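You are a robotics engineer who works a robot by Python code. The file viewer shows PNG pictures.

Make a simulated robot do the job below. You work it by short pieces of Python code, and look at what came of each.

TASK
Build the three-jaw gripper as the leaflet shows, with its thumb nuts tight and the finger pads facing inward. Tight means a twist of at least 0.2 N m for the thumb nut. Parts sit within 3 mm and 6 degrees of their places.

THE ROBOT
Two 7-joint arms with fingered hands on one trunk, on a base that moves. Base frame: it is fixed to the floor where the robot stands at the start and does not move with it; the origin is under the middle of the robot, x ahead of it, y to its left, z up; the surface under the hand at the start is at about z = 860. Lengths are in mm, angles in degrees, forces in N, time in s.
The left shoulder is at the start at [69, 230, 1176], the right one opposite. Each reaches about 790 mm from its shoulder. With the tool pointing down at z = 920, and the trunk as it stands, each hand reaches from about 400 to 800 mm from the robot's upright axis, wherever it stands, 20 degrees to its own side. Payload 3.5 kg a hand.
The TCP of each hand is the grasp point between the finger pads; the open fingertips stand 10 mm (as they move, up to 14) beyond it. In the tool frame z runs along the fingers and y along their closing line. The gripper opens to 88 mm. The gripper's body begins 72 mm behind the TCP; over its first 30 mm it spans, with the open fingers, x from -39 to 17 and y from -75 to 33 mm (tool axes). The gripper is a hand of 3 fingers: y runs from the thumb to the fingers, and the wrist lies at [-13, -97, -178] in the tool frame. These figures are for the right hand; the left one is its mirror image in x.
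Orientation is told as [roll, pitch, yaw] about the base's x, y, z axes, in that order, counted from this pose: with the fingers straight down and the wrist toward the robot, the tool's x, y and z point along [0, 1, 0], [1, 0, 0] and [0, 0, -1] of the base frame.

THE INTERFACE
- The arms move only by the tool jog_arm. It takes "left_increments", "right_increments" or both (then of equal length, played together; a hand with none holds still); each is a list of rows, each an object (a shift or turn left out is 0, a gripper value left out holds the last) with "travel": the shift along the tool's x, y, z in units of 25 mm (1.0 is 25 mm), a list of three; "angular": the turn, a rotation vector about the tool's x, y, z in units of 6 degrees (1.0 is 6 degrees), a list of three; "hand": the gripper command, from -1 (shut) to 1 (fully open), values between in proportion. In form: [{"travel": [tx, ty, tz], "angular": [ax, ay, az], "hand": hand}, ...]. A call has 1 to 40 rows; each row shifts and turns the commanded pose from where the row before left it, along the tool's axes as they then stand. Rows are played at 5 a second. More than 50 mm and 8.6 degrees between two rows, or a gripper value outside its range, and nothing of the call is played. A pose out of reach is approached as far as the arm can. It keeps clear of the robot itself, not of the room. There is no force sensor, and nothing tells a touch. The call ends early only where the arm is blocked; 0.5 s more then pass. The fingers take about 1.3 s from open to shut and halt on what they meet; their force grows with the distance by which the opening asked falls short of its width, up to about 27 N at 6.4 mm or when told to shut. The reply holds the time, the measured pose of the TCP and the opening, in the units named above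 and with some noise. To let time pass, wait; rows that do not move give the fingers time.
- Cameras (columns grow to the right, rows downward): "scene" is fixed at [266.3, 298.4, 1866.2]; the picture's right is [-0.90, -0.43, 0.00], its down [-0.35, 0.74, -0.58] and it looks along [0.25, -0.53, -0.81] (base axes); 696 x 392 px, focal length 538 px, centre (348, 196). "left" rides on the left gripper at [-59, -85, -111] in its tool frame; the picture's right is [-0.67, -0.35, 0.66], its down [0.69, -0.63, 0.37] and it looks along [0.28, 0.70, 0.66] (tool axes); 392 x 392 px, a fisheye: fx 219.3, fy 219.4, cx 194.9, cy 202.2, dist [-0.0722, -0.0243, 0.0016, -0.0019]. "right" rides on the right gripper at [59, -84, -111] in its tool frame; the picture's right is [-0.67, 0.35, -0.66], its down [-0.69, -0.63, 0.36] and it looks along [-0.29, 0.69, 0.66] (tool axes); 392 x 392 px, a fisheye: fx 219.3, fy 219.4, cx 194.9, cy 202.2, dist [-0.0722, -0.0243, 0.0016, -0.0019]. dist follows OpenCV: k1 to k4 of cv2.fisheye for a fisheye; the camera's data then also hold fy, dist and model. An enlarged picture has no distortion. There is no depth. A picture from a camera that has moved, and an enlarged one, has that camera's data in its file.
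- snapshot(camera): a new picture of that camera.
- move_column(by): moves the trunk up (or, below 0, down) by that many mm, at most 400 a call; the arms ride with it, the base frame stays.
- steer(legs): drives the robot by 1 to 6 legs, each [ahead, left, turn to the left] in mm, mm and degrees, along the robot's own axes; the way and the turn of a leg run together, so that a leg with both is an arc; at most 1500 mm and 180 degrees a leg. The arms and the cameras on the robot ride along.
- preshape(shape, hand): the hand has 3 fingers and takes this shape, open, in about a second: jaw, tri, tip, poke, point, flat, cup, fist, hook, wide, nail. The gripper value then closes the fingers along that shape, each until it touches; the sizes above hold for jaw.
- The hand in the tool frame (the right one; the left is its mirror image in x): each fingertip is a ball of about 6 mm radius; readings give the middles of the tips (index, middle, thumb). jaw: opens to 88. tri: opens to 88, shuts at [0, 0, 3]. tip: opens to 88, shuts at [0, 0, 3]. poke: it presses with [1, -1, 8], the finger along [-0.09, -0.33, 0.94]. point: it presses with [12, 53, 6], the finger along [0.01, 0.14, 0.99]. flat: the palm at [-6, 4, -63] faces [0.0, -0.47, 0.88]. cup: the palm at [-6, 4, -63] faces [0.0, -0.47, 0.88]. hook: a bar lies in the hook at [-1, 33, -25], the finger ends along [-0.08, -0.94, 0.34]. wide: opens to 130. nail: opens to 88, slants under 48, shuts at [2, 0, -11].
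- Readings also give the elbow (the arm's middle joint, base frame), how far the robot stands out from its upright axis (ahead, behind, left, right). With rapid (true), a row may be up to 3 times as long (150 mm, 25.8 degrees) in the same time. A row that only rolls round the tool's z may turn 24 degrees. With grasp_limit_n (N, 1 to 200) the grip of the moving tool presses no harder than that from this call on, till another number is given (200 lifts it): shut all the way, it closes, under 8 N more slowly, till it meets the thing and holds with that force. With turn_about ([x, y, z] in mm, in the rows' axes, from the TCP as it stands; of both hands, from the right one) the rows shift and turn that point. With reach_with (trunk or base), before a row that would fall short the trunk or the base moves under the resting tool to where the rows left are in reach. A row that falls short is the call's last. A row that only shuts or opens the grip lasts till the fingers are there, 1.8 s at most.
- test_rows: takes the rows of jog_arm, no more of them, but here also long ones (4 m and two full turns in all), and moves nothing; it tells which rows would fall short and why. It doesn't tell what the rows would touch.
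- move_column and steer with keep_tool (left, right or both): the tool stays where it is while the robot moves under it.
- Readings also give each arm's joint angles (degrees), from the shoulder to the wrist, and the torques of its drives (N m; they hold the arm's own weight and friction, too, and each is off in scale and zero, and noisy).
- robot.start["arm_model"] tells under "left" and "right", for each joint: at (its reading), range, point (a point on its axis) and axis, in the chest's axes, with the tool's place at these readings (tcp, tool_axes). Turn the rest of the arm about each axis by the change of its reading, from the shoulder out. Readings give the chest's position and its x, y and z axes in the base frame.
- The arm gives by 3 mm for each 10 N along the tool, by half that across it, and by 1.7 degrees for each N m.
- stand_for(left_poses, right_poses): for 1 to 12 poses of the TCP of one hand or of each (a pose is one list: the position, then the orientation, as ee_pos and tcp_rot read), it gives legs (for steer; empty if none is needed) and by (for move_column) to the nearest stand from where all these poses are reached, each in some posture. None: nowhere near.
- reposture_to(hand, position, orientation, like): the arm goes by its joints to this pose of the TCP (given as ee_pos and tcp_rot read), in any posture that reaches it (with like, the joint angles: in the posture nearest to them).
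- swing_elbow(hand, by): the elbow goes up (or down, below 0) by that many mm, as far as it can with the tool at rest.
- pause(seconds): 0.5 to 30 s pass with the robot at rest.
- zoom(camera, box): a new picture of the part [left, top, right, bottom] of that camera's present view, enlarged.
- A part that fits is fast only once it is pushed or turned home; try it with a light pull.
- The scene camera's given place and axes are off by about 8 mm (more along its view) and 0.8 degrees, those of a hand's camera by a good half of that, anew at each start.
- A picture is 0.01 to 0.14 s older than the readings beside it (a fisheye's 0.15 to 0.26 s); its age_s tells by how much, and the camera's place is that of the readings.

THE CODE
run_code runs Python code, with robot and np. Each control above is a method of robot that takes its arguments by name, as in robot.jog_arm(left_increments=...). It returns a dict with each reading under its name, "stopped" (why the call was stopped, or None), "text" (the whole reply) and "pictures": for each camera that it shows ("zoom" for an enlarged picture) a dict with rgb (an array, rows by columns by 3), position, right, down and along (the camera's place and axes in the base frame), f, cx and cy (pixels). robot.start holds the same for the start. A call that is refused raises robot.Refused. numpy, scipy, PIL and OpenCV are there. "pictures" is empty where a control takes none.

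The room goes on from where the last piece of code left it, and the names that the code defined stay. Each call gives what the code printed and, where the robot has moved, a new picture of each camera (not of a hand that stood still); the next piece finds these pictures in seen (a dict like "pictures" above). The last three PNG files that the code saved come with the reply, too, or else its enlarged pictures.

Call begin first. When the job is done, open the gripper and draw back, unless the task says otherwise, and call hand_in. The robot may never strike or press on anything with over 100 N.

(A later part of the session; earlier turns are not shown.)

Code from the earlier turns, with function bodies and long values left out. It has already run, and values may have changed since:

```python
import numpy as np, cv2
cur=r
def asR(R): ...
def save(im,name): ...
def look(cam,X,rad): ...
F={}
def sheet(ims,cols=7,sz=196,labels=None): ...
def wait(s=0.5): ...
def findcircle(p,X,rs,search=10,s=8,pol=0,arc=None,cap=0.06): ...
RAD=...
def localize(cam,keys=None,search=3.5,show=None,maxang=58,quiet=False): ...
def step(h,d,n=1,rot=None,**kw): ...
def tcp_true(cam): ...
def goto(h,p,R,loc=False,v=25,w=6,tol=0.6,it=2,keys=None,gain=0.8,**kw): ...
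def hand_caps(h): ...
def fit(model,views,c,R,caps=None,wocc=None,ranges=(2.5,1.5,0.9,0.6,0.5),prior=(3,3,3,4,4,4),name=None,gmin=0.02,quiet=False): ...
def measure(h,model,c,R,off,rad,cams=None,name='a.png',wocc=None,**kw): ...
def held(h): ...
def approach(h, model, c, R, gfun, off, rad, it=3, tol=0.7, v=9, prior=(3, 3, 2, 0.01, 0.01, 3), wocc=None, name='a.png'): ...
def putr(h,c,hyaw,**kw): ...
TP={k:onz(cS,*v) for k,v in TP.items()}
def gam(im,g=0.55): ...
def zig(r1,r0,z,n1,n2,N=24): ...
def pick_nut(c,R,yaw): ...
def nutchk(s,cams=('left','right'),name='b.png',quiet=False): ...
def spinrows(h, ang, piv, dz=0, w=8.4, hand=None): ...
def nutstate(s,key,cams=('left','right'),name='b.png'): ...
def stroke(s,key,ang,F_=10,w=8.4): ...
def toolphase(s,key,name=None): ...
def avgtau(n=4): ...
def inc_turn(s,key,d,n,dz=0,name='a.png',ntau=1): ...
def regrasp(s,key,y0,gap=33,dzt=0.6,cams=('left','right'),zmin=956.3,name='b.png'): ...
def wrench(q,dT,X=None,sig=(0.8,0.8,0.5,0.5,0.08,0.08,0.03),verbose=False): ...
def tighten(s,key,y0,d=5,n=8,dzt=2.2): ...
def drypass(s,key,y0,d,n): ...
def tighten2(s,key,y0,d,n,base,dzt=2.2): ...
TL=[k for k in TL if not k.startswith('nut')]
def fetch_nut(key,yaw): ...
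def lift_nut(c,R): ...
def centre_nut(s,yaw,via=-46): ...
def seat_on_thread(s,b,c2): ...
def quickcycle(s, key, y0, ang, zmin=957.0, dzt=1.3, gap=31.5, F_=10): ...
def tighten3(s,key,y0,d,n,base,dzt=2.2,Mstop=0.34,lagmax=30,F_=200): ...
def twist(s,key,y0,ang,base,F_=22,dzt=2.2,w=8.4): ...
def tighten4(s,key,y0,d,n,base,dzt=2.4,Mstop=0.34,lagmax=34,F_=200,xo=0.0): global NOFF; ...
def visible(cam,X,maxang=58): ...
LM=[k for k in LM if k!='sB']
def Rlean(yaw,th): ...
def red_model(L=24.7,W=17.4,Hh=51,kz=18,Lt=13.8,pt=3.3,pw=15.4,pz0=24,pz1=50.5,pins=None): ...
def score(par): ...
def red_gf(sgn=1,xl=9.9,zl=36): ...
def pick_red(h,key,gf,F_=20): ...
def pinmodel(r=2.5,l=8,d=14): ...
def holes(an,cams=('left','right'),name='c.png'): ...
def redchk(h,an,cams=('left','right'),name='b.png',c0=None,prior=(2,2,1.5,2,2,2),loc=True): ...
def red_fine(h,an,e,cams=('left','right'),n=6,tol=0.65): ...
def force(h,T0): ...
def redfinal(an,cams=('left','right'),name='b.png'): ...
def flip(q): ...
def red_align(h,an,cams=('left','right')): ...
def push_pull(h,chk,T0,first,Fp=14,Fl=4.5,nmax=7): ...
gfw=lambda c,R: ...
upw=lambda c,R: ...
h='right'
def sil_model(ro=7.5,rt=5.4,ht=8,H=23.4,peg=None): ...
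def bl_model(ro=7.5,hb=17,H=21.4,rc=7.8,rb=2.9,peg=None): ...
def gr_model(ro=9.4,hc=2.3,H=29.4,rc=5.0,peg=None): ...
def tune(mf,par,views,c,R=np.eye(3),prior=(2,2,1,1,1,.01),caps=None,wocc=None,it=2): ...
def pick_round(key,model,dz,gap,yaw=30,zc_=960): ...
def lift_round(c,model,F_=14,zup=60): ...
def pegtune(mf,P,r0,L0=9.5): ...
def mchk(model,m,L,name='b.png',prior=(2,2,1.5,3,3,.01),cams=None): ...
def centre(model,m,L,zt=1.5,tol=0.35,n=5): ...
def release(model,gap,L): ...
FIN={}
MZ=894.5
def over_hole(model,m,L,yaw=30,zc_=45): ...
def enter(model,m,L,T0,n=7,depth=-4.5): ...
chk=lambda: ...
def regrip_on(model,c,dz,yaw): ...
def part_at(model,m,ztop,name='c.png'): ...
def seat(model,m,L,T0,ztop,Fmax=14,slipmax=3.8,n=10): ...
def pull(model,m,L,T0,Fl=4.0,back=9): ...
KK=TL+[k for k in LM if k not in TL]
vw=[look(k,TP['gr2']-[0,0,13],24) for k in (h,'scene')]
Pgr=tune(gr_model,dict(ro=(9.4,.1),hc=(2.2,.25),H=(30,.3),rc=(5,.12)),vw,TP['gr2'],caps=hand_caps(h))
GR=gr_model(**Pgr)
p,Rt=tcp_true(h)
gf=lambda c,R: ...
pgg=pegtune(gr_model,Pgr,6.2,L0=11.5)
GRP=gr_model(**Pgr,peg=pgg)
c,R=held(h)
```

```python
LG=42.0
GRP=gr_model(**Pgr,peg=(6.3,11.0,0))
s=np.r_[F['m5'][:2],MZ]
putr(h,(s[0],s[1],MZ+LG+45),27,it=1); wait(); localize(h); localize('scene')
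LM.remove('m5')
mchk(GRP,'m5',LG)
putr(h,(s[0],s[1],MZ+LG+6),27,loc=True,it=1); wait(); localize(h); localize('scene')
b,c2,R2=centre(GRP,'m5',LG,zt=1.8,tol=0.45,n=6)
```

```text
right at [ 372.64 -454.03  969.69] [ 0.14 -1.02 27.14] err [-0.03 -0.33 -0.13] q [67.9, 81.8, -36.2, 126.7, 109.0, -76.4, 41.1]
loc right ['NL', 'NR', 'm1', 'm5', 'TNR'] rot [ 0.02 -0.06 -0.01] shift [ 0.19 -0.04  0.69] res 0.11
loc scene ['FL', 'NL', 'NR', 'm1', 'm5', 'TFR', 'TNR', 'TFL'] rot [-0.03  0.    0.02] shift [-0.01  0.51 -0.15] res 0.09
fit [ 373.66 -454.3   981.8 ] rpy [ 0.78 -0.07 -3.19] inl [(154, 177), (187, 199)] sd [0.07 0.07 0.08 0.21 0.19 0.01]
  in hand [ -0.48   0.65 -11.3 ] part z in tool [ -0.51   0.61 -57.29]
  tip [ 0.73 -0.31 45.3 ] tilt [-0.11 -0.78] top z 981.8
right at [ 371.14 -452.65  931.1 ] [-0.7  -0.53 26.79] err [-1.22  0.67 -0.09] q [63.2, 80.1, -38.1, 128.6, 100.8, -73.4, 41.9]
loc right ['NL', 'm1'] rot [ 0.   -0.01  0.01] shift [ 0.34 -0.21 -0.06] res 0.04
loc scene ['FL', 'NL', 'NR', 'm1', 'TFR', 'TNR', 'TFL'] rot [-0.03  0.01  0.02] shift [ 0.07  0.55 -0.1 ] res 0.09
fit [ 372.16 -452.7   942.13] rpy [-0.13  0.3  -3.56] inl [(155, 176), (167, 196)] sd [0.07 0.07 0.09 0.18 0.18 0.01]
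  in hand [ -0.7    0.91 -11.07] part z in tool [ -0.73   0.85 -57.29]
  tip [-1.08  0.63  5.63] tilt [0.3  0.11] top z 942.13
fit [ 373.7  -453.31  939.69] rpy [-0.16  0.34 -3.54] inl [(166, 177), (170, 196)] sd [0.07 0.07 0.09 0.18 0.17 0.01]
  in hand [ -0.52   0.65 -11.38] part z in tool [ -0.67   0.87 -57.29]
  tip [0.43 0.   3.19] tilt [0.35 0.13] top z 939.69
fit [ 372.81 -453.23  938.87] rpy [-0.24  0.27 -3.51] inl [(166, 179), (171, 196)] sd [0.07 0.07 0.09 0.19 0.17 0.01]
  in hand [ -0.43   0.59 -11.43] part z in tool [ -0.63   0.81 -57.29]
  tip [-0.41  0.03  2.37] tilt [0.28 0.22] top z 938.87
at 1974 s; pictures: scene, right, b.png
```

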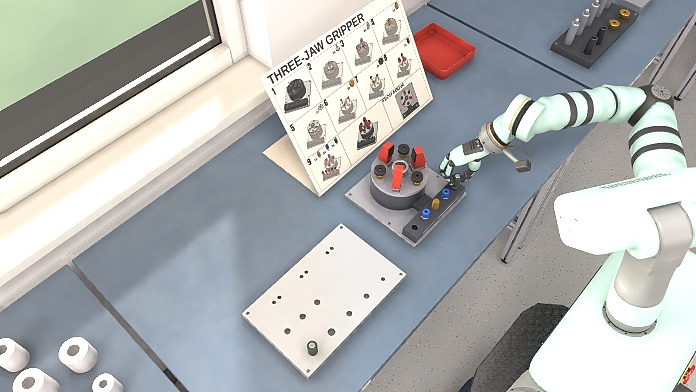

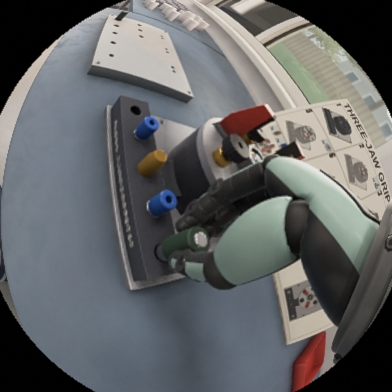

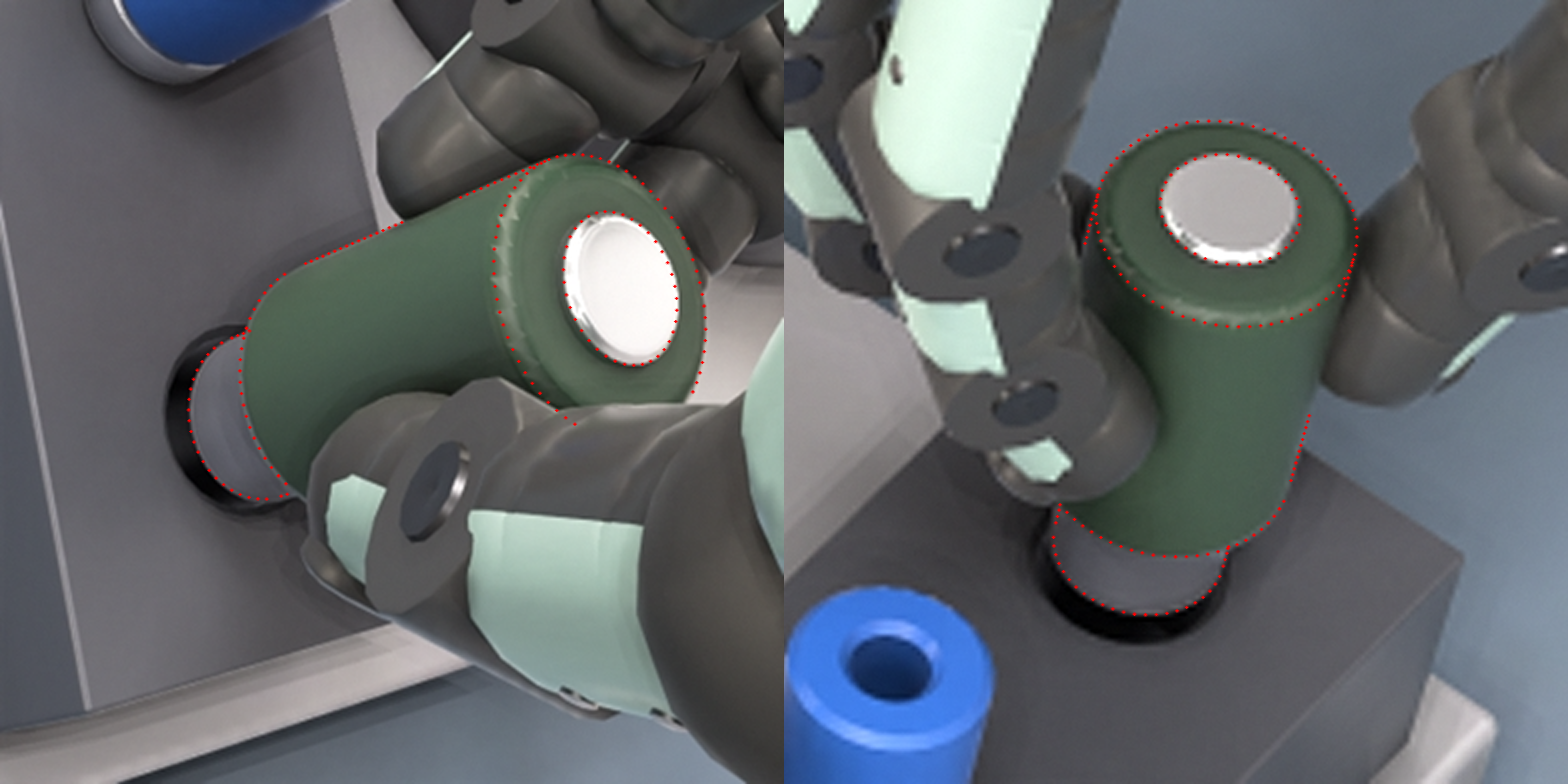

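```python
T0=avgtau(3)
ok,b=enter(GRP,'m5',LG,T0); print(ok,b)
if ok: print(seat(GRP,'m5',LG,T0,925.5,Fmax=15,slipmax=4))
```

```text
fit [ 372.86 -453.19  938.86] rpy [-0.25  0.29 -3.51] inl [(163, 179), (171, 196)] sd [0.07 0.07 0.09 0.19 0.18 0.01]
  in hand [ -0.41   0.56 -11.47] part z in tool [ -0.63   0.84 -57.29]
  tip [-0.38  0.06  2.36] tilt [0.31 0.23] top z 938.86
localize: too few 1
fit [ 373.43 -455.14  935.02] rpy [ 2.03  0.9  -3.56] inl [(100, 150), (123, 169)] sd [0.07 0.1  0.12 0.29 0.26 0.01]
  in hand [ -1.77   0.69 -11.24] part z in tool [ -2.97   0.06 -57.22]
  tip [-0.15 -0.2  -1.45] tilt [ 0.77 -2.08] top z 935.02
   force [-0.3  0.4  0.1]
localize: too few 1
fit [ 373.79 -453.69  933.57] rpy [ 2.3   2.21 -3.55] inl [(72, 146), (111, 165)] sd [0.08 0.11 0.13 0.34 0.29 0.01]
  in hand [ -2.18   1.17 -11.1 ] part z in tool [ -3.64   1.13 -57.17]
  tip [-0.73  1.51 -2.86] tilt [ 2.06 -2.44] top z 933.57
   force [ 1.4  0.7 -2.3]
localize: too few 1
fit [ 373.08 -453.14  932.5 ] rpy [-1.1   0.53 -3.71] inl [(137, 146), (142, 154)] sd [0.07 0.08 0.1  0.25 0.25 0.01]
  in hand [ -0.58   1.14 -11.36] part z in tool [  0.06   1.4  -57.28]
  tip [-0.37 -0.5  -3.99] tilt [0.6  1.06] top z 932.5
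   force [ 0.2 -0.  -2.9]
localize: too few 1
fit [ 372.82 -452.56  932.17] rpy [-1.51  0.07 -3.66] inl [(139, 153), (126, 164)] sd [0.07 0.07 0.09 0.26 0.26 0.01]
  in hand [  0.38   0.01 -12.63] part z in tool [  0.56   1.29 -57.28]
  tip [-0.31 -0.25 -4.32] tilt [0.16 1.5 ] top z 932.17
   force [-0.8 -0.1 -3.1]
localize: too few 1
fit [ 372.26 -451.38  929.99] rpy [-1.3  -0.37 -3.71] inl [(136, 148), (69, 163)] sd [0.1  0.09 0.11 0.29 0.35 0.01]
  in hand [ -0.05   0.61 -12.16] part z in tool [  0.68   0.78 -57.29]
  tip [-0.55  1.07 -6.5 ] tilt [-0.29  1.32] top z 929.99
   force [-0.4  0.2 -4.8]
True [-0.55  1.07 -6.5 ]
localize: too few 1
fit [ 372.76 -451.48  929.62] rpy [-1.28  0.08 -3.71] inl [(135, 148), (67, 156)] sd [0.1  0.09 0.11 0.28 0.3  0.01]
  in hand [ -0.37   1.01 -11.79] part z in tool [  0.43   1.16 -57.29]
  tip [-0.37  1.   -6.87] tilt [0.16 1.27] top z 929.62
localize: too few 1
fit [ 372.59 -453.16  930.26] rpy [-1.59 -0.48 -3.62] inl [(66, 153), (122, 165)] sd [0.08 0.11 0.12 0.32 0.3  0.01]
  in hand [  0.63   0.15 -12.62] part z in tool [  1.03   0.95 -57.28]
  tip [-0.15 -0.93 -6.22] tilt [-0.37  1.62] top z 930.26
   force [-2.  -1.3 -5.8] slip 0.46
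localize: too few 1
fit [ 372.91 -452.34  929.41] rpy [-1.17  0.29 -3.69] inl [(144, 162), (153, 169)] sd [0.07 0.07 0.09 0.25 0.25 0.01]
  in hand [ -0.31   0.69 -12.19] part z in tool [  0.16   1.43 -57.28]
  tip [-0.37  0.24 -7.08] tilt [0.36 1.15] top z 929.41
   force [-0.5 -0.6 -9.3] slip 0.03
localize: too few 1
fit [ 372.83 -453.05  926.58] rpy [ 0.43  0.49 -3.65] inl [(126, 157), (131, 171)] sd [0.07 0.1  0.1  0.28 0.31 0.01]
  in hand [ -0.56   0.27 -12.59] part z in tool [ -1.28   0.79 -57.28]
  tip [-0.52  0.7  -9.92] tilt [ 0.46 -0.46] top z 926.58
   force [-1.4 -1.2 -7.9] slip 0.43
localize: too few 1
fit [ 372.93 -453.44  924.83] rpy [ 0.86  0.7  -3.74] inl [(109, 143), (134, 162)] sd [0.08 0.1  0.1  0.31 0.32 0.01]
  in hand [ -0.22   0.72 -12.44] part z in tool [ -1.88   0.82 -57.26]
  tip [ -0.56   0.63 -11.66] tilt [ 0.65 -0.9 ] top z 924.83
   force [-1.9 -1.5 -8.3] slip 0.28
localize: too few 1
fit [ 373.03 -453.46  924.75] rpy [ 0.83  0.6  -3.77] inl [(104, 136), (123, 158)] sd [0.08 0.1  0.1  0.32 0.33 0.01]
  in hand [ -0.34   0.9  -12.55] part z in tool [ -1.85   0.78 -57.26]
  tip [ -0.37   0.6  -11.74] tilt [ 0.54 -0.87] top z 924.75
   force [-3.2 -0.7 -9.5] slip 0.38
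localize: too few 1
fit [ 372.96 -453.16  925.02] rpy [ 1.2   0.91 -3.69] inl [(95, 149), (123, 167)] sd [0.07 0.1  0.1  0.33 0.33 0.01]
  in hand [ -0.53   0.48 -13.35] part z in tool [ -2.14   0.9  -57.25]
  tip [ -0.66   1.17 -11.47] tilt [ 0.83 -1.25] top z 925.02
   force [ -1.2   1.2 -14.3] slip 1.19
(np.float64(925.0201794357342), array([ -1.19,   1.19, -14.26]))
at 1988 s; pictures: scene, right, b.png
```

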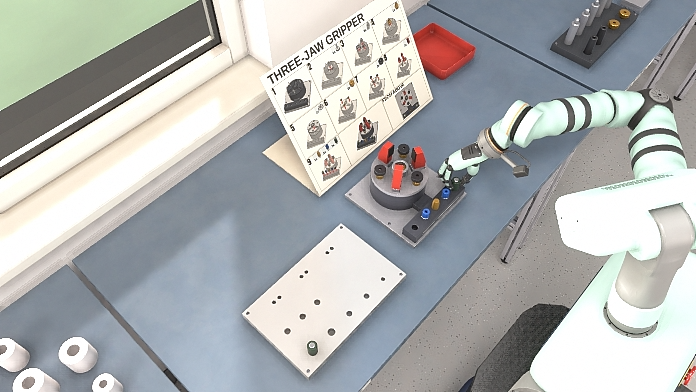

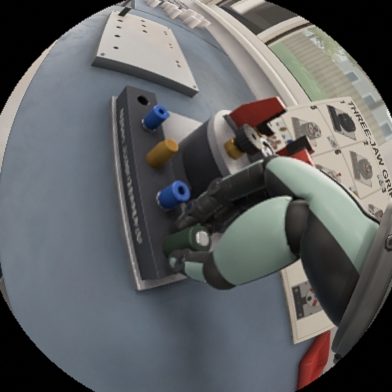

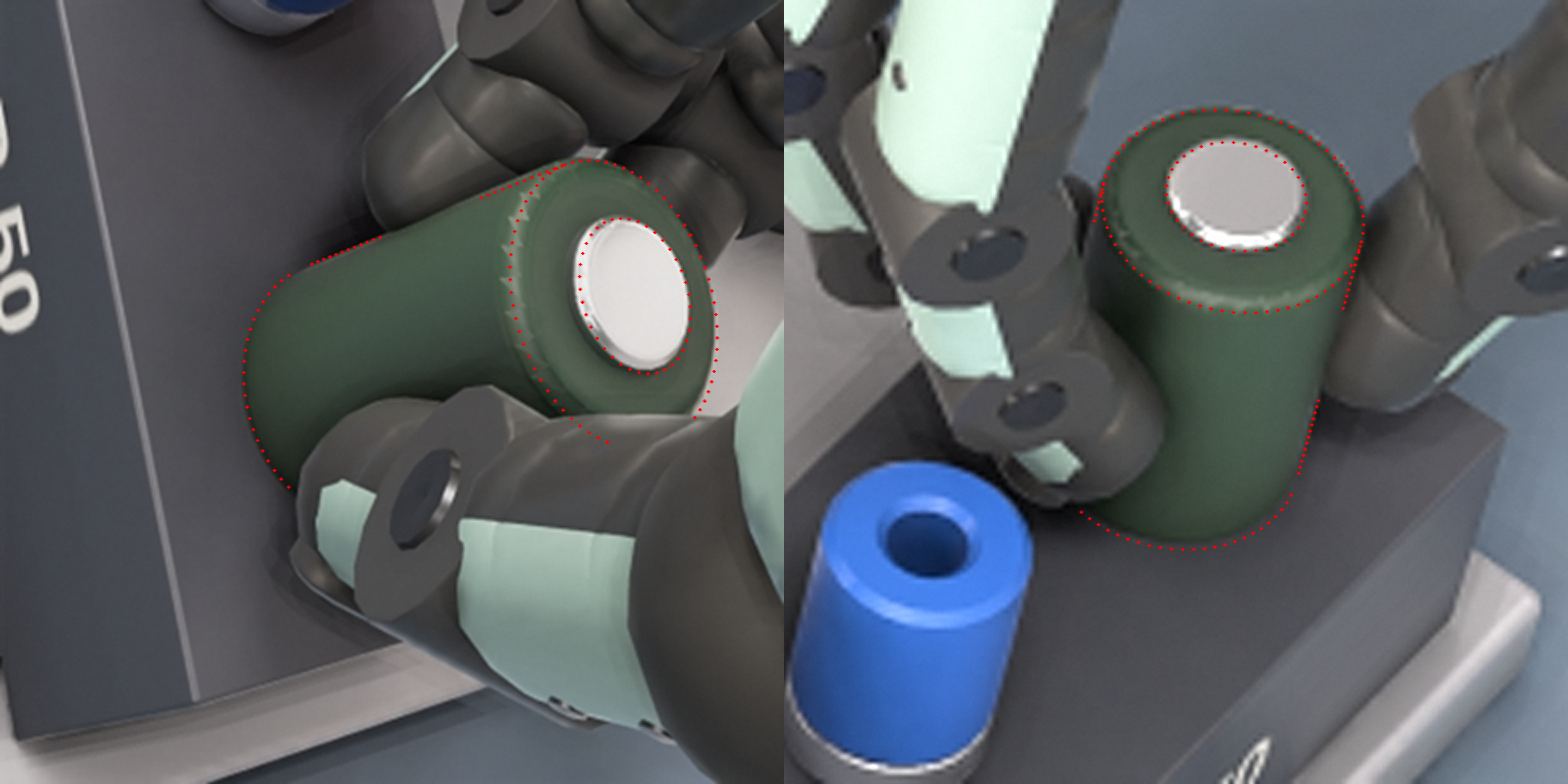

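```python
print(pull(GRP,'m5',LG,T0,back=9))
FIN['m5']=release(GR,25,30)
```

```text
localize: too few 1
fit [ 372.97 -453.23  925.02] rpy [ 1.37  1.02 -3.69] inl [(97, 149), (126, 167)] sd [0.07 0.1  0.11 0.32 0.34 0.01]
  in hand [ -0.59   0.46 -13.35] part z in tool [ -2.35   0.91 -57.24]
  tip [ -0.72   1.24 -11.46] tilt [ 0.93 -1.44] top z 925.02
   force [ -0.2   0.8 -10.4]
   force [-0.4 -0.3 -3.6]
   force [-0.2 -0.6 -1.4]
   force [ 0.5 -0.5  2.2]
localize: too few 1
fit [ 373.08 -454.27  923.91] rpy [ 1.87  0.99 -3.76] inl [(84, 116), (121, 127)] sd [0.08 0.1  0.12 0.37 0.37 0.01]
  in hand [ -1.05   1.36 -11.15] part z in tool [ -2.74   0.37 -57.23]
  tip [ -0.57   0.56 -12.56] tilt [ 0.87 -1.93] top z 923.91
   force [-0.3 -1.   6.5]
localize: too few 1
fit [ 373.67 -454.75  924.1 ] rpy [ 2.21  1.73 -3.64] inl [(79, 121), (115, 129)] sd [0.08 0.09 0.11 0.36 0.34 0.01]
  in hand [ -0.74   1.22 -10.51] part z in tool [ -3.46   0.69 -57.19]
  tip [ -0.51   0.36 -12.35] tilt [ 1.59 -2.31] top z 924.1
PULL 6.5 N rose -0.92
back [ 1.7 -1.2 -9.3]
localize: too few 1
fit [ 373.51 -453.59  925.18] rpy [ 1.08  1.6  -3.71] inl [(141, 150), (141, 163)] sd [0.07 0.08 0.09 0.28 0.29 0.01]
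  in hand [ -0.02   0.14 -13.61] part z in tool [ -2.44   1.53 -57.23]
  tip [ -0.62   0.69 -11.3 ] tilt [ 1.53 -1.18] top z 925.18
(np.float64(6.454597891072443), np.float64(-0.9163719489993127), np.float64(925.1794498250384))
right gap 25.6 [[6.9, 19.1, 3.2], [-7.2, 19.0, 3.2], [-0.1, -18.0, 1.8]]
fit [ 373.5  -453.99  924.93] rpy [0.98 0.83 0.01] inl [(176, 220), (193, 222)] sd [0.07 0.07 0.11 0.23 0.24 0.01]
at 2000 s; pictures: scene, right, b.png, c.png
```

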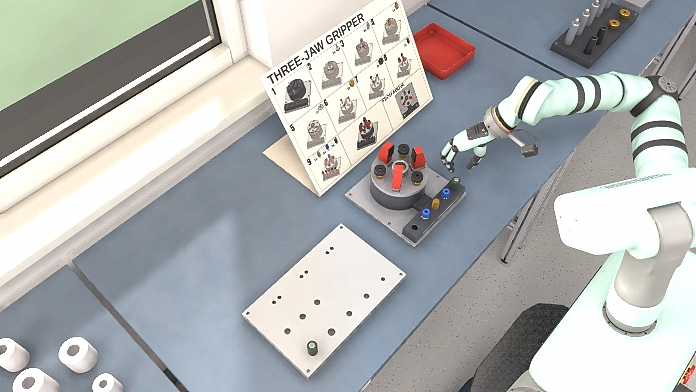

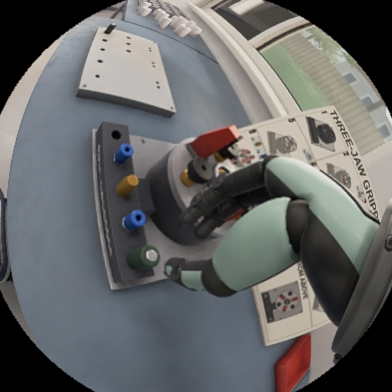

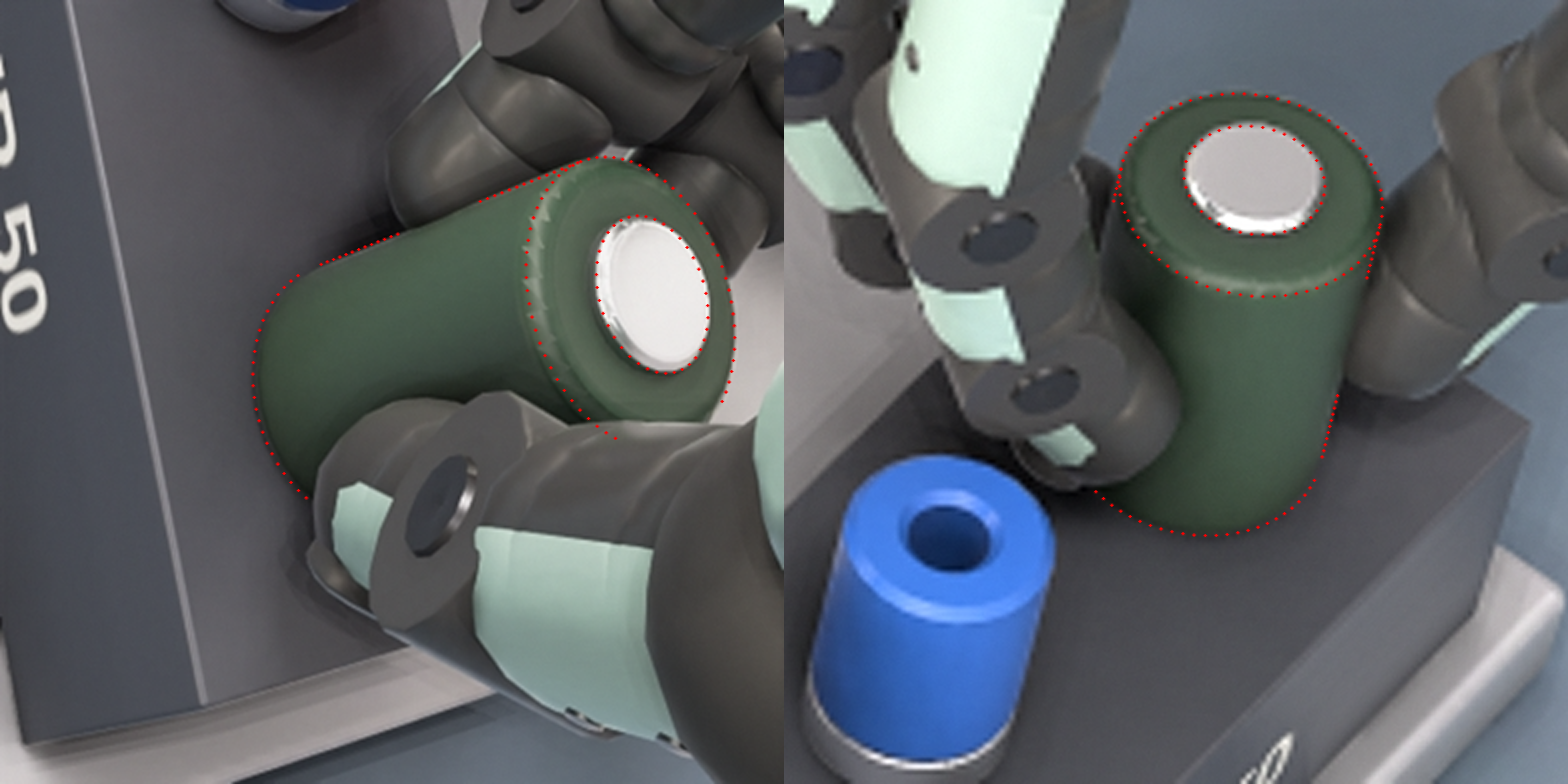

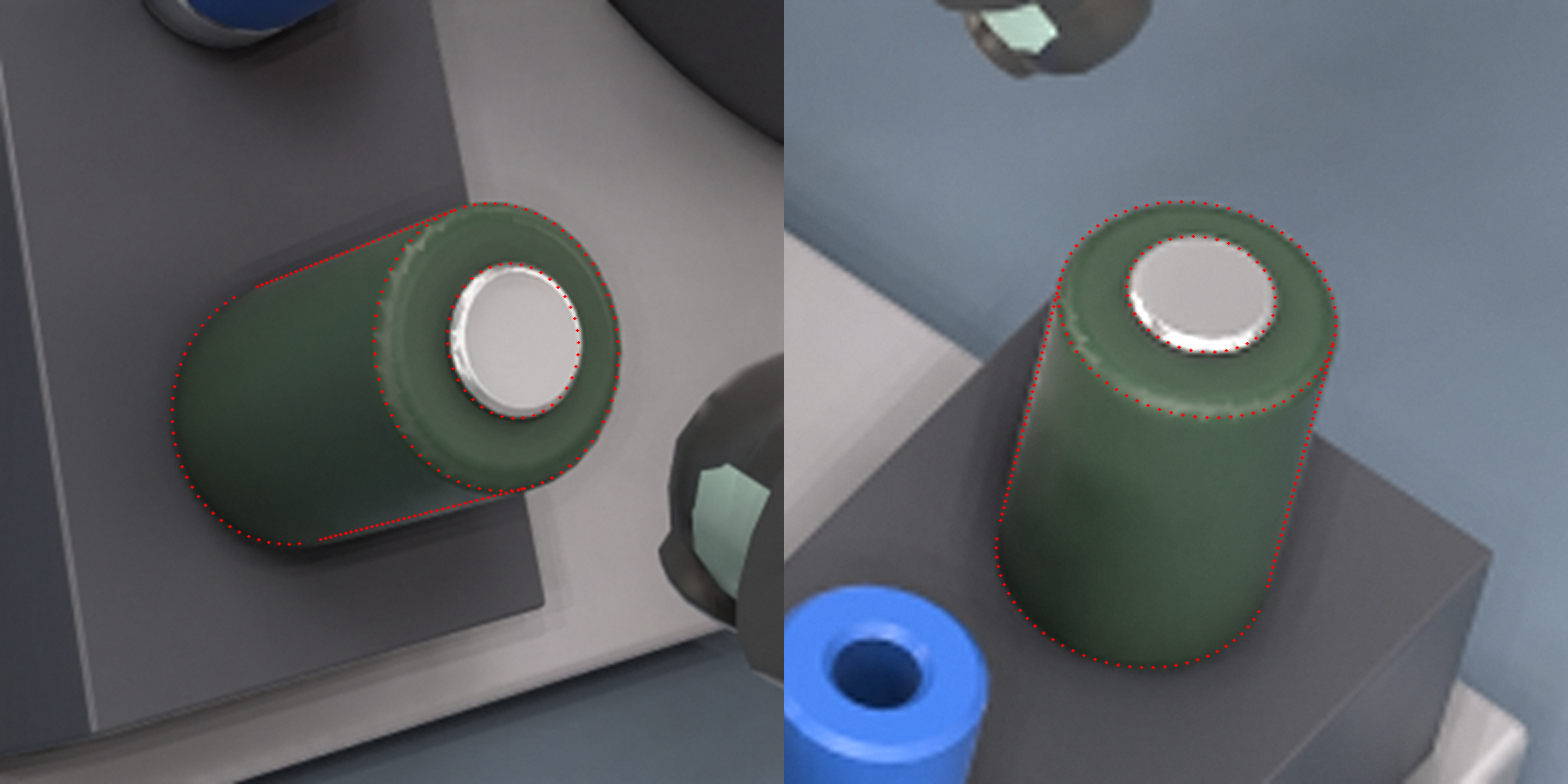

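```python
TL.remove('gr1')
step(h,(-5,0,20))
goto(h,(390,-300,995),30,it=1)
c=pick_round('gr1',GR,11.0,31,zc_=985)
```

```text
right at [ 389.26 -301.    994.69] [-0.15 -0.02 30.09] err [-0.74 -1.   -0.31] q [92.4, 56.8, -51.6, 126.4, 103.9, -91.1, 71.3]
right gap 30.7 [[7.6, 21.1, 2.8], [-7.6, 21.0, 2.5], [-0.3, -21.9, 1.8]]
right at [482.72   6.15 994.07] [ 0.27  0.1  29.95] err [ 1.02  1.45 -0.03] q [115.1, -1.3, -63.0, 65.8, 90.6, -85.6, 71.3]
right at [482.66   2.51 936.35] [-0.32  0.06 29.9 ] err [ 0.96 -2.19 -0.55] q [111.9, -0.8, -71.0, 69.0, 86.0, -78.4, 73.4]
localize: too few 1
fit [482.12   4.22 909.32] rpy [ 0.  0. -0.] inl [(197, 214)] sd [0.27 0.05 0.4  0.01 0.01 0.01]
  approach err [ -1.48   1.24 -15.01]
  approach err [-0.64 -0.7  -0.25]
  approach err [-0.04 -0.48 -0.97]
  part [481.37   4.04 908.85] [-0.  0.  0.] [(173, 183)]
  approach err [ -0.04  -0.48 -23.97]
  approach err [ 0.94  0.14 -1.06]
  approach err [-0.1  -0.15  1.07]
  part [481.5    4.93 908.58] [-0.  0.  0.] [(198, 209)]
in tool [ -0.04   0.89 -12.06]
at 2013 s; pictures: scene, right, a.png
```

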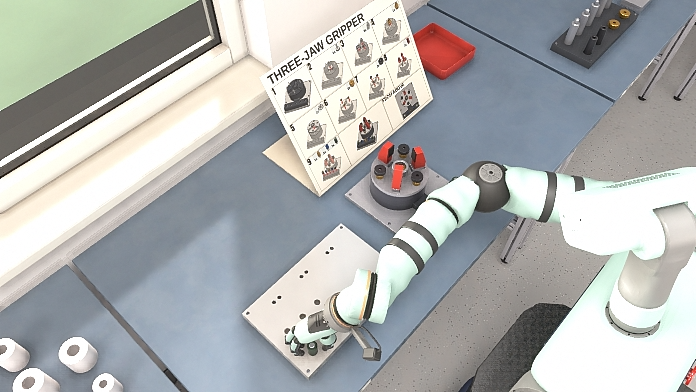

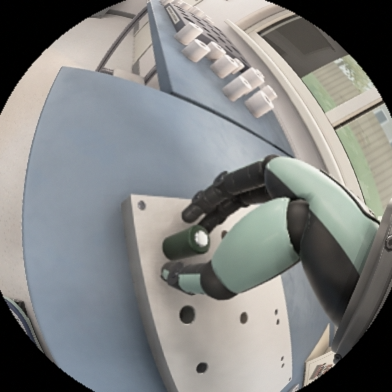

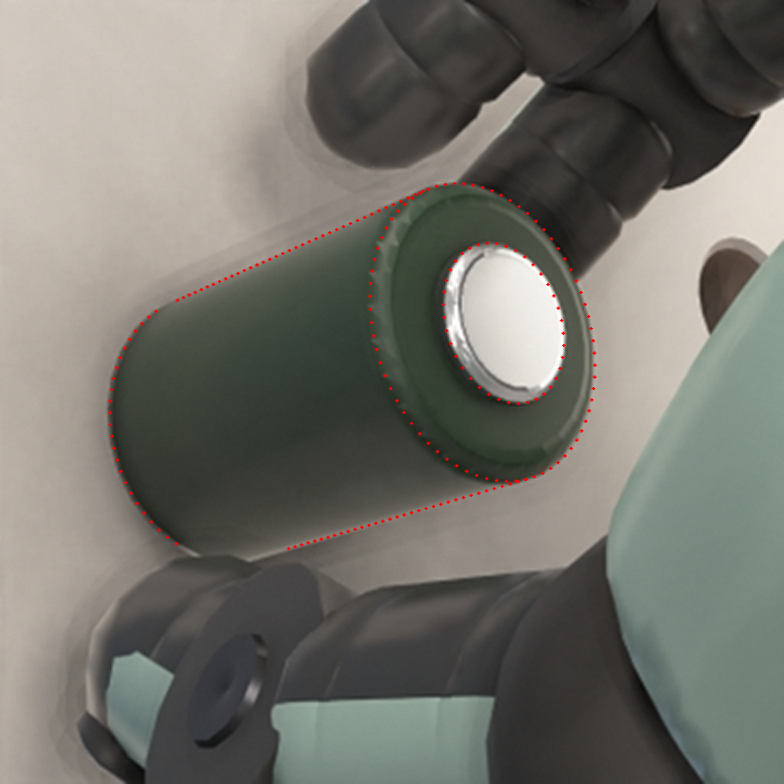

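```python
print({k:v for k,v in cur.items() if 'elbow' in k})
c2,R2=lift_round(c,GRP,F_=14,zup=75)
s=np.r_[F['m1'][:2],MZ]
putr(h,(s[0],s[1],MZ+LG+45),27,it=1); wait(); localize(h); localize('scene')
mchk(GRP,'m1',LG)
LM.remove('m1')
putr(h,(s[0],s[1],MZ+LG+6),27,loc=True,it=1); wait(); localize(h); localize('scene')
b,c2,R2=centre(GRP,'m1',LG,zt=1.8,tol=0.45,n=6)
```

```text
{'left_elbow': [154.8, 351.6, 1159.5], 'right_elbow': [301.7, -328.4, 1096.7]}
right gap 12.4 [[8.4, 10.0, 4.2], [-7.2, 11.1, 2.4], [0.0, -14.3, 2.1]]
right gap 13.4 [[8.3, 9.5, 3.3], [-8.0, 10.9, 3.2], [0.3, -12.4, 1.3]]
right gap 12.0 [[8.3, 9.5, 3.3], [-8.0, 10.9, 3.2], [0.3, -12.4, 1.3]]
localize: too few 1
fit [483.1    5.52 982.12] rpy [1.3 0.3 0. ] inl [(158, 170), (57, 171)] sd [0.13 0.08 0.16 0.22 0.24 0.01]
  in hand [ -0.86   0.22 -11.53] part z in tool [ -1.12  -0.08 -57.29]
right at [ 410.65 -324.21  972.23] [-1.28  0.34 27.11] err [-1.1  -5.72  2.27] q [98.7, 62.3, -67.5, 124.0, 96.3, -75.8, 66.3]
loc right ['NL', 'NR', 'm1', 'TNR'] rot [ 0.01 -0.03  0.03] shift [-0.12 -0.65  0.6 ] res 0.1
loc scene ['FL', 'NL', 'm1', 'TFR', 'TNR', 'TFL'] rot [-0.03  0.    0.02] shift [ 0.05  0.48 -0.08] res 0.09
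fit [ 410.03 -324.34  983.45] rpy [ 0.59  0.63 -2.85] inl [(155, 164), (172, 183)] sd [0.08 0.08 0.1  0.17 0.18 0.01]
  in hand [ -1.01  -0.41 -12.2 ] part z in tool [ -1.98   0.13 -57.27]
  tip [-2.66 -4.93 46.96] tilt [ 0.59 -0.62] top z 983.45
localize: too few 1
right at [ 414.46 -316.33  931.38] [-1.65 -0.23 27.18] err [2.08 1.91 1.1 ] q [94.0, 59.3, -69.7, 124.5, 87.2, -74.1, 68.7]
localize: too few 1
loc scene ['FL', 'NL', 'TFR', 'TNR', 'TFL'] rot [-0.03 -0.    0.02] shift [-0.01  0.49 -0.11] res 0.09
localize: too few 1
fit [ 413.39 -317.5   944.44] rpy [ 0.58 -0.65 -2.81] inl [(112, 155), (145, 180)] sd [0.08 0.1  0.11 0.22 0.19 0.01]
  in hand [ -0.96  -1.37 -12.92] part z in tool [ -1.83  -0.62 -57.27]
  tip [1.63 1.85 7.95] tilt [-0.68 -0.54] top z 944.44
localize: too few 1
fit [ 411.88 -319.93  940.38] rpy [ 1.85  0.22 -2.9 ] inl [(85, 148), (142, 180)] sd [0.08 0.11 0.15 0.23 0.2  0.01]
  in hand [ -1.89  -1.7  -13.24] part z in tool [ -3.4   -0.59 -57.2 ]
  tip [-0.47  0.39  3.9 ] tilt [ 0.13 -1.86] top z 940.38
localize: too few 1
fit [ 412.81 -318.79  941.33] rpy [-2.36 -0.31 -2.77] inl [(160, 172), (86, 179)] sd [0.1  0.08 0.11 0.2  0.21 0.01]
  in hand [ -1.3   -0.41 -12.64] part z in tool [ -1.29   0.41 -57.28]
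  tip [ 0.7  -1.57  4.86] tilt [-0.2   2.37] top z 941.33
localize: too few 1
fit [ 412.17 -317.45  938.48] rpy [-0.48  0.12 -2.8 ] inl [(159, 171), (61, 180)] sd [0.1  0.09 0.11 0.21 0.21 0.01]
  in hand [ -1.57  -0.06 -12.26] part z in tool [ -1.47   0.51 -57.28]
  tip [-0.19  1.16  1.99] tilt [0.15 0.48] top z 938.48
localize: too few 1
fit [ 412.23 -317.41  938.34] rpy [-0.48 -0.   -2.79] inl [(154, 161), (67, 178)] sd [0.1  0.09 0.11 0.2  0.22 0.01]
  in hand [ -1.56   0.01 -12.12] part z in tool [ -1.42   0.39 -57.28]
  tip [-0.04  1.2   1.84] tilt [0.02 0.48] top z 938.34
localize: too few 1
fit [ 411.75 -317.69  938.68] rpy [-1.21 -0.62 -2.77] inl [(172, 181), (85, 190)] sd [0.08 0.08 0.11 0.2  0.2  0.01]
  in hand [ -0.19  -1.03 -13.54] part z in tool [ -0.42   0.39 -57.3 ]
  tip [-0.1   0.36  2.19] tilt [-0.56  1.24] top z 938.68
at 2030 s; pictures: scene, right, a.png, b.png
```

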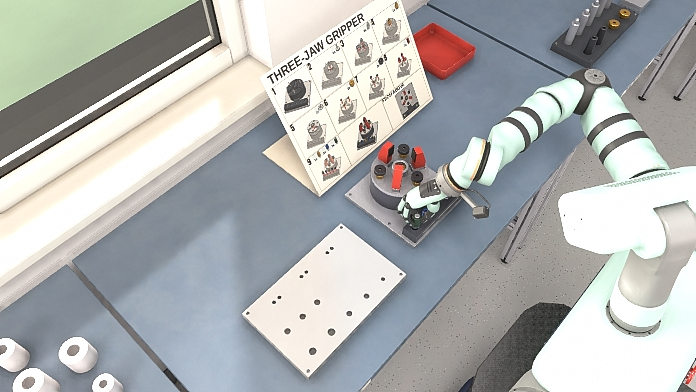

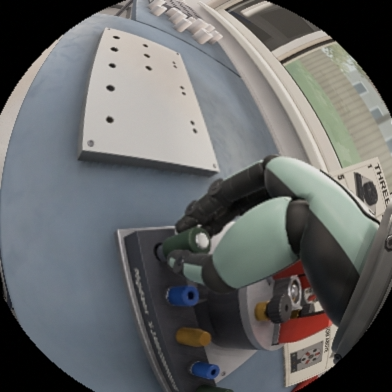

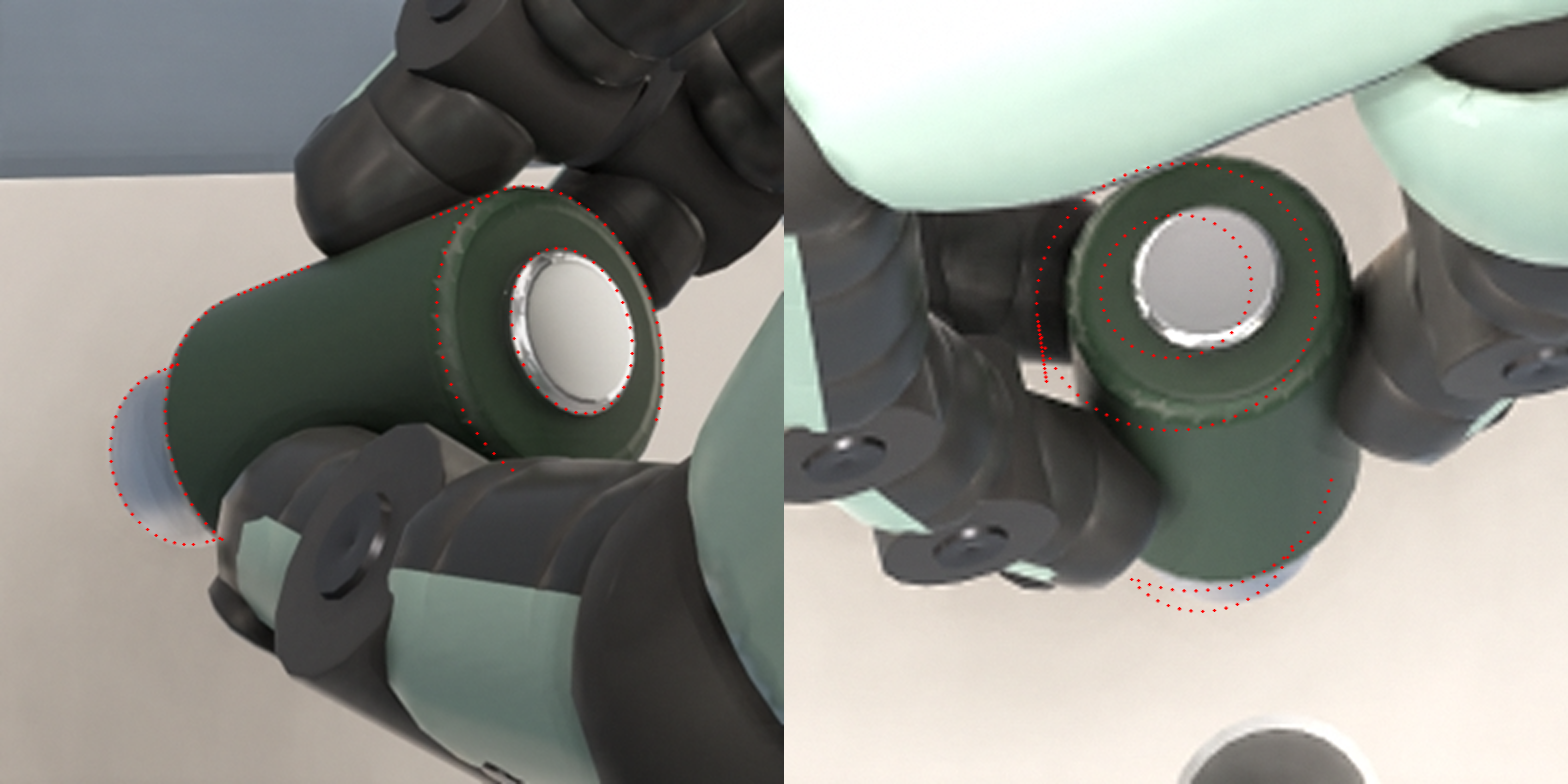

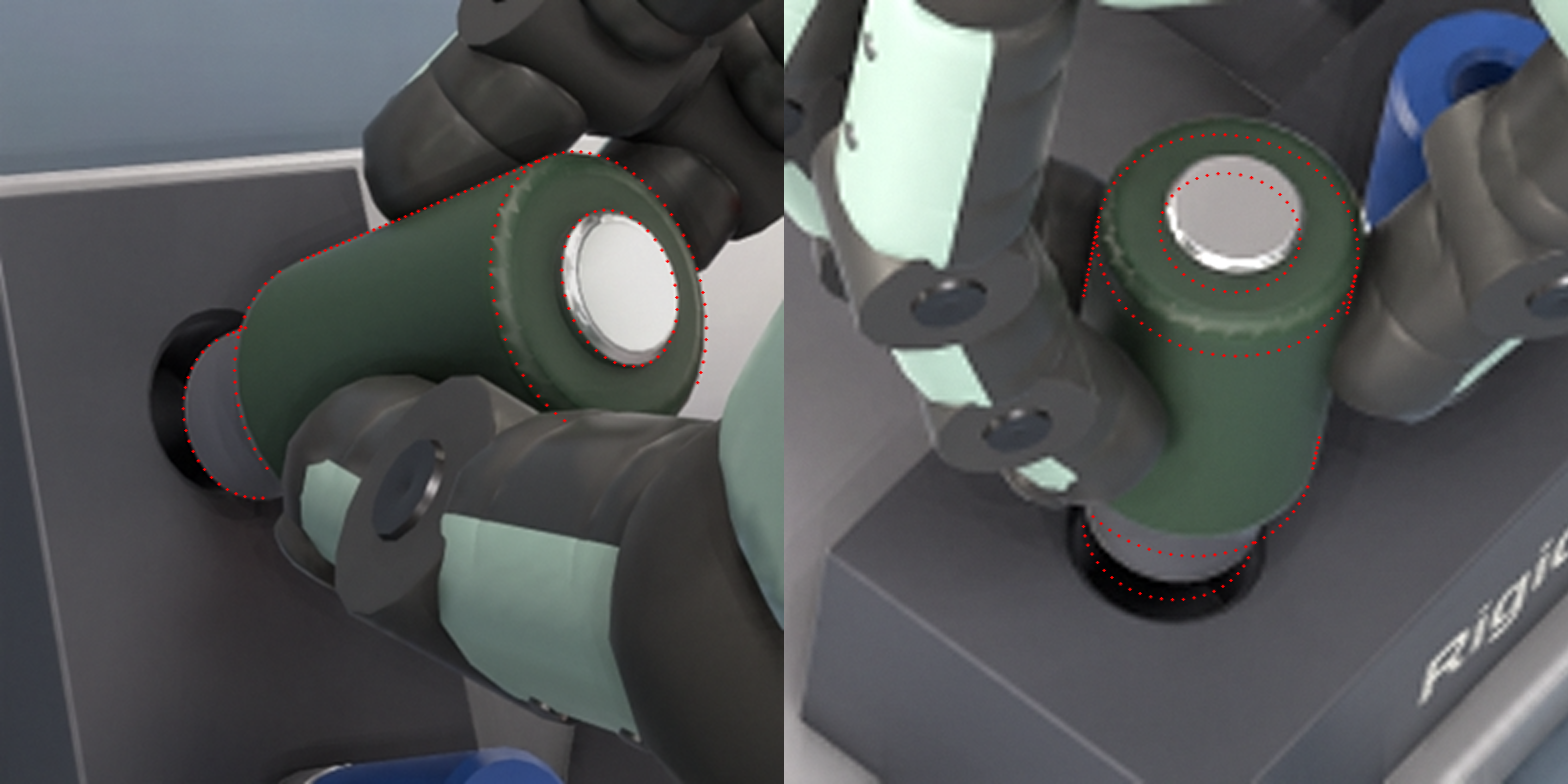

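```python
localize('scene')
new={'h1':((425.65,-187.61,877.7),np.arange(3.4,5.2,.15)),'h2':((439.7,-139.65,877.7),np.arange(4.9,6.6,.15)),'h3':((453.7,-91.7,877.7),np.arange(4.9,6.6,.15)),'h4':((467.7,-43.5,877.7),np.arange(6.3,8,.15))}
ims=[];lab=[]
for k,(X,rs) in new.items():
    for cam in ('scene','right'):
        d=findcircle(look(cam,X,11),X,rs,search=3); print(k,cam,d['C'],round(d['r'],2),round(d['score'],2)); ims.append(d['vis']); lab.append(k+cam)
        if cam=='scene': F[k]=np.array(X,float); RAD[k]=d['r']
F['b2']=FIN['m2'][0]-[0,0,1]; RAD['b2']=2.94; F['b4']=np.array([383.03,-420.15,916.25]); RAD['b4']=2.94
for k in ('b2','b4','TNR','TFR','NL','FL'):
    d=findcircle(look('right',F[k],8),F[k],RAD[k],search=3); print(k,d['C']-F[k],round(d['score'],2),visible('right',F[k],58),visible('right',F[k],70)); ims.append(d['vis']); lab.append(k)
save(sheet(ims,cols=8,sz=190,labels=lab),'a.png')
```

```text
loc scene ['FL', 'NL', 'TFR', 'TNR', 'TFL'] rot [-0.03  0.    0.02] shift [-0.    0.48 -0.11] res 0.09
h1 scene [ 425.58 -187.38  877.7 ] 4.15 0.95
h1 right [ 425.74 -186.44  877.7 ] 4.15 0.98
h2 scene [ 439.61 -139.37  877.7 ] 5.5 0.93
h2 right [ 439.74 -138.59  877.7 ] 5.5 0.96
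h3 scene [453.61 -91.35 877.7 ] 5.5 0.94
h3 right [453.75 -90.71 877.7 ] 5.35 0.95
h4 scene [467.62 -43.34 877.7 ] 7.05 0.94
h4 right [467.74 -42.82 877.7 ] 6.75 0.9
b2 [0.08 1.81 0.  ] 0.95 True True
b4 [0.23 2.39 0.  ] 0.92 False False
TNR [0.27 1.02 0.  ] 0.79 True True
TFR [-0.91  1.32  0.  ] 0.68 True True
NL [-1.64  0.74  0.  ] 0.18 True True
FL [-0.47 -0.69  0.  ] 0.01 True True
at 2030 s; pictures: a.png
```

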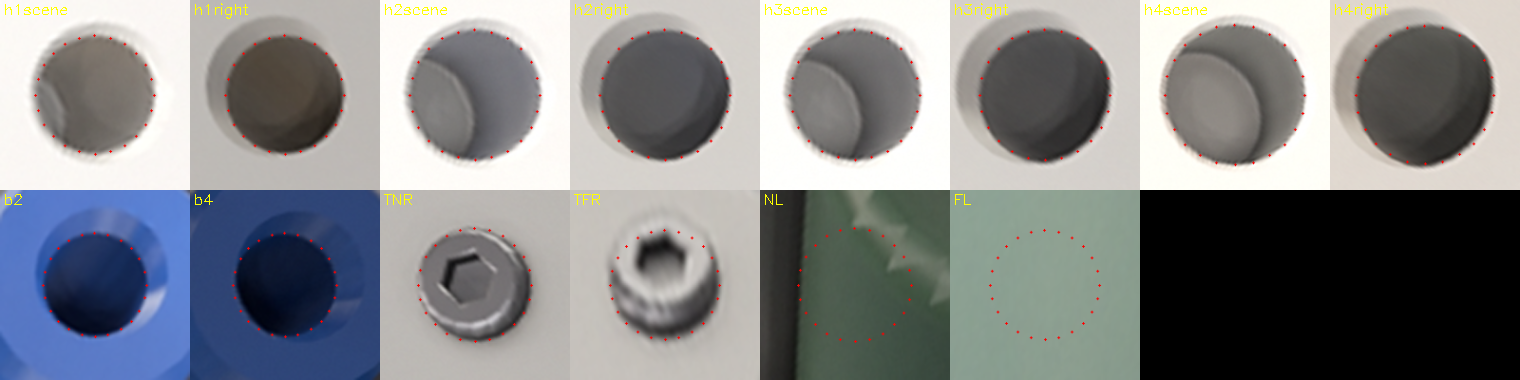

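```python
F['h1'][:2]=(425.58,-187.45); F['h2'][:2]=(439.61,-139.45); F['h3'][:2]=(453.61,-91.45)
LM+=['h1','h2','h3','b2']
localize(h)
b,c2,R2=centre(GRP,'m1',LG,zt=1.8,tol=0.45,n=6)
```

```text
loc right ['TNR', 'h1', 'h2', 'h3', 'b2'] rot [-0.04  0.01 -0.01] shift [-0.61 -1.35  0.72] res 0.05
fit [ 411.96 -319.31  938.72] rpy [-0.96 -0.25 -2.78] inl [(162, 174), (171, 187)] sd [0.07 0.07 0.1  0.18 0.18 0.01]
  in hand [ -0.73  -0.37 -12.85] part z in tool [ -0.85   0.56 -57.29]
  tip [-0.15 -1.06  2.22] tilt [-0.2   0.97] top z 938.72
fit [ 411.99 -318.29  938.2 ] rpy [-0.95 -0.29 -2.79] inl [(157, 172), (168, 186)] sd [0.07 0.07 0.09 0.18 0.18 0.01]
  in hand [ -0.78  -0.32 -12.75] part z in tool [ -0.82   0.45 -57.29]
  tip [-0.08 -0.03  1.7 ] tilt [-0.25  0.96] top z 938.2
at 2031 s; pictures: scene, b.png
```

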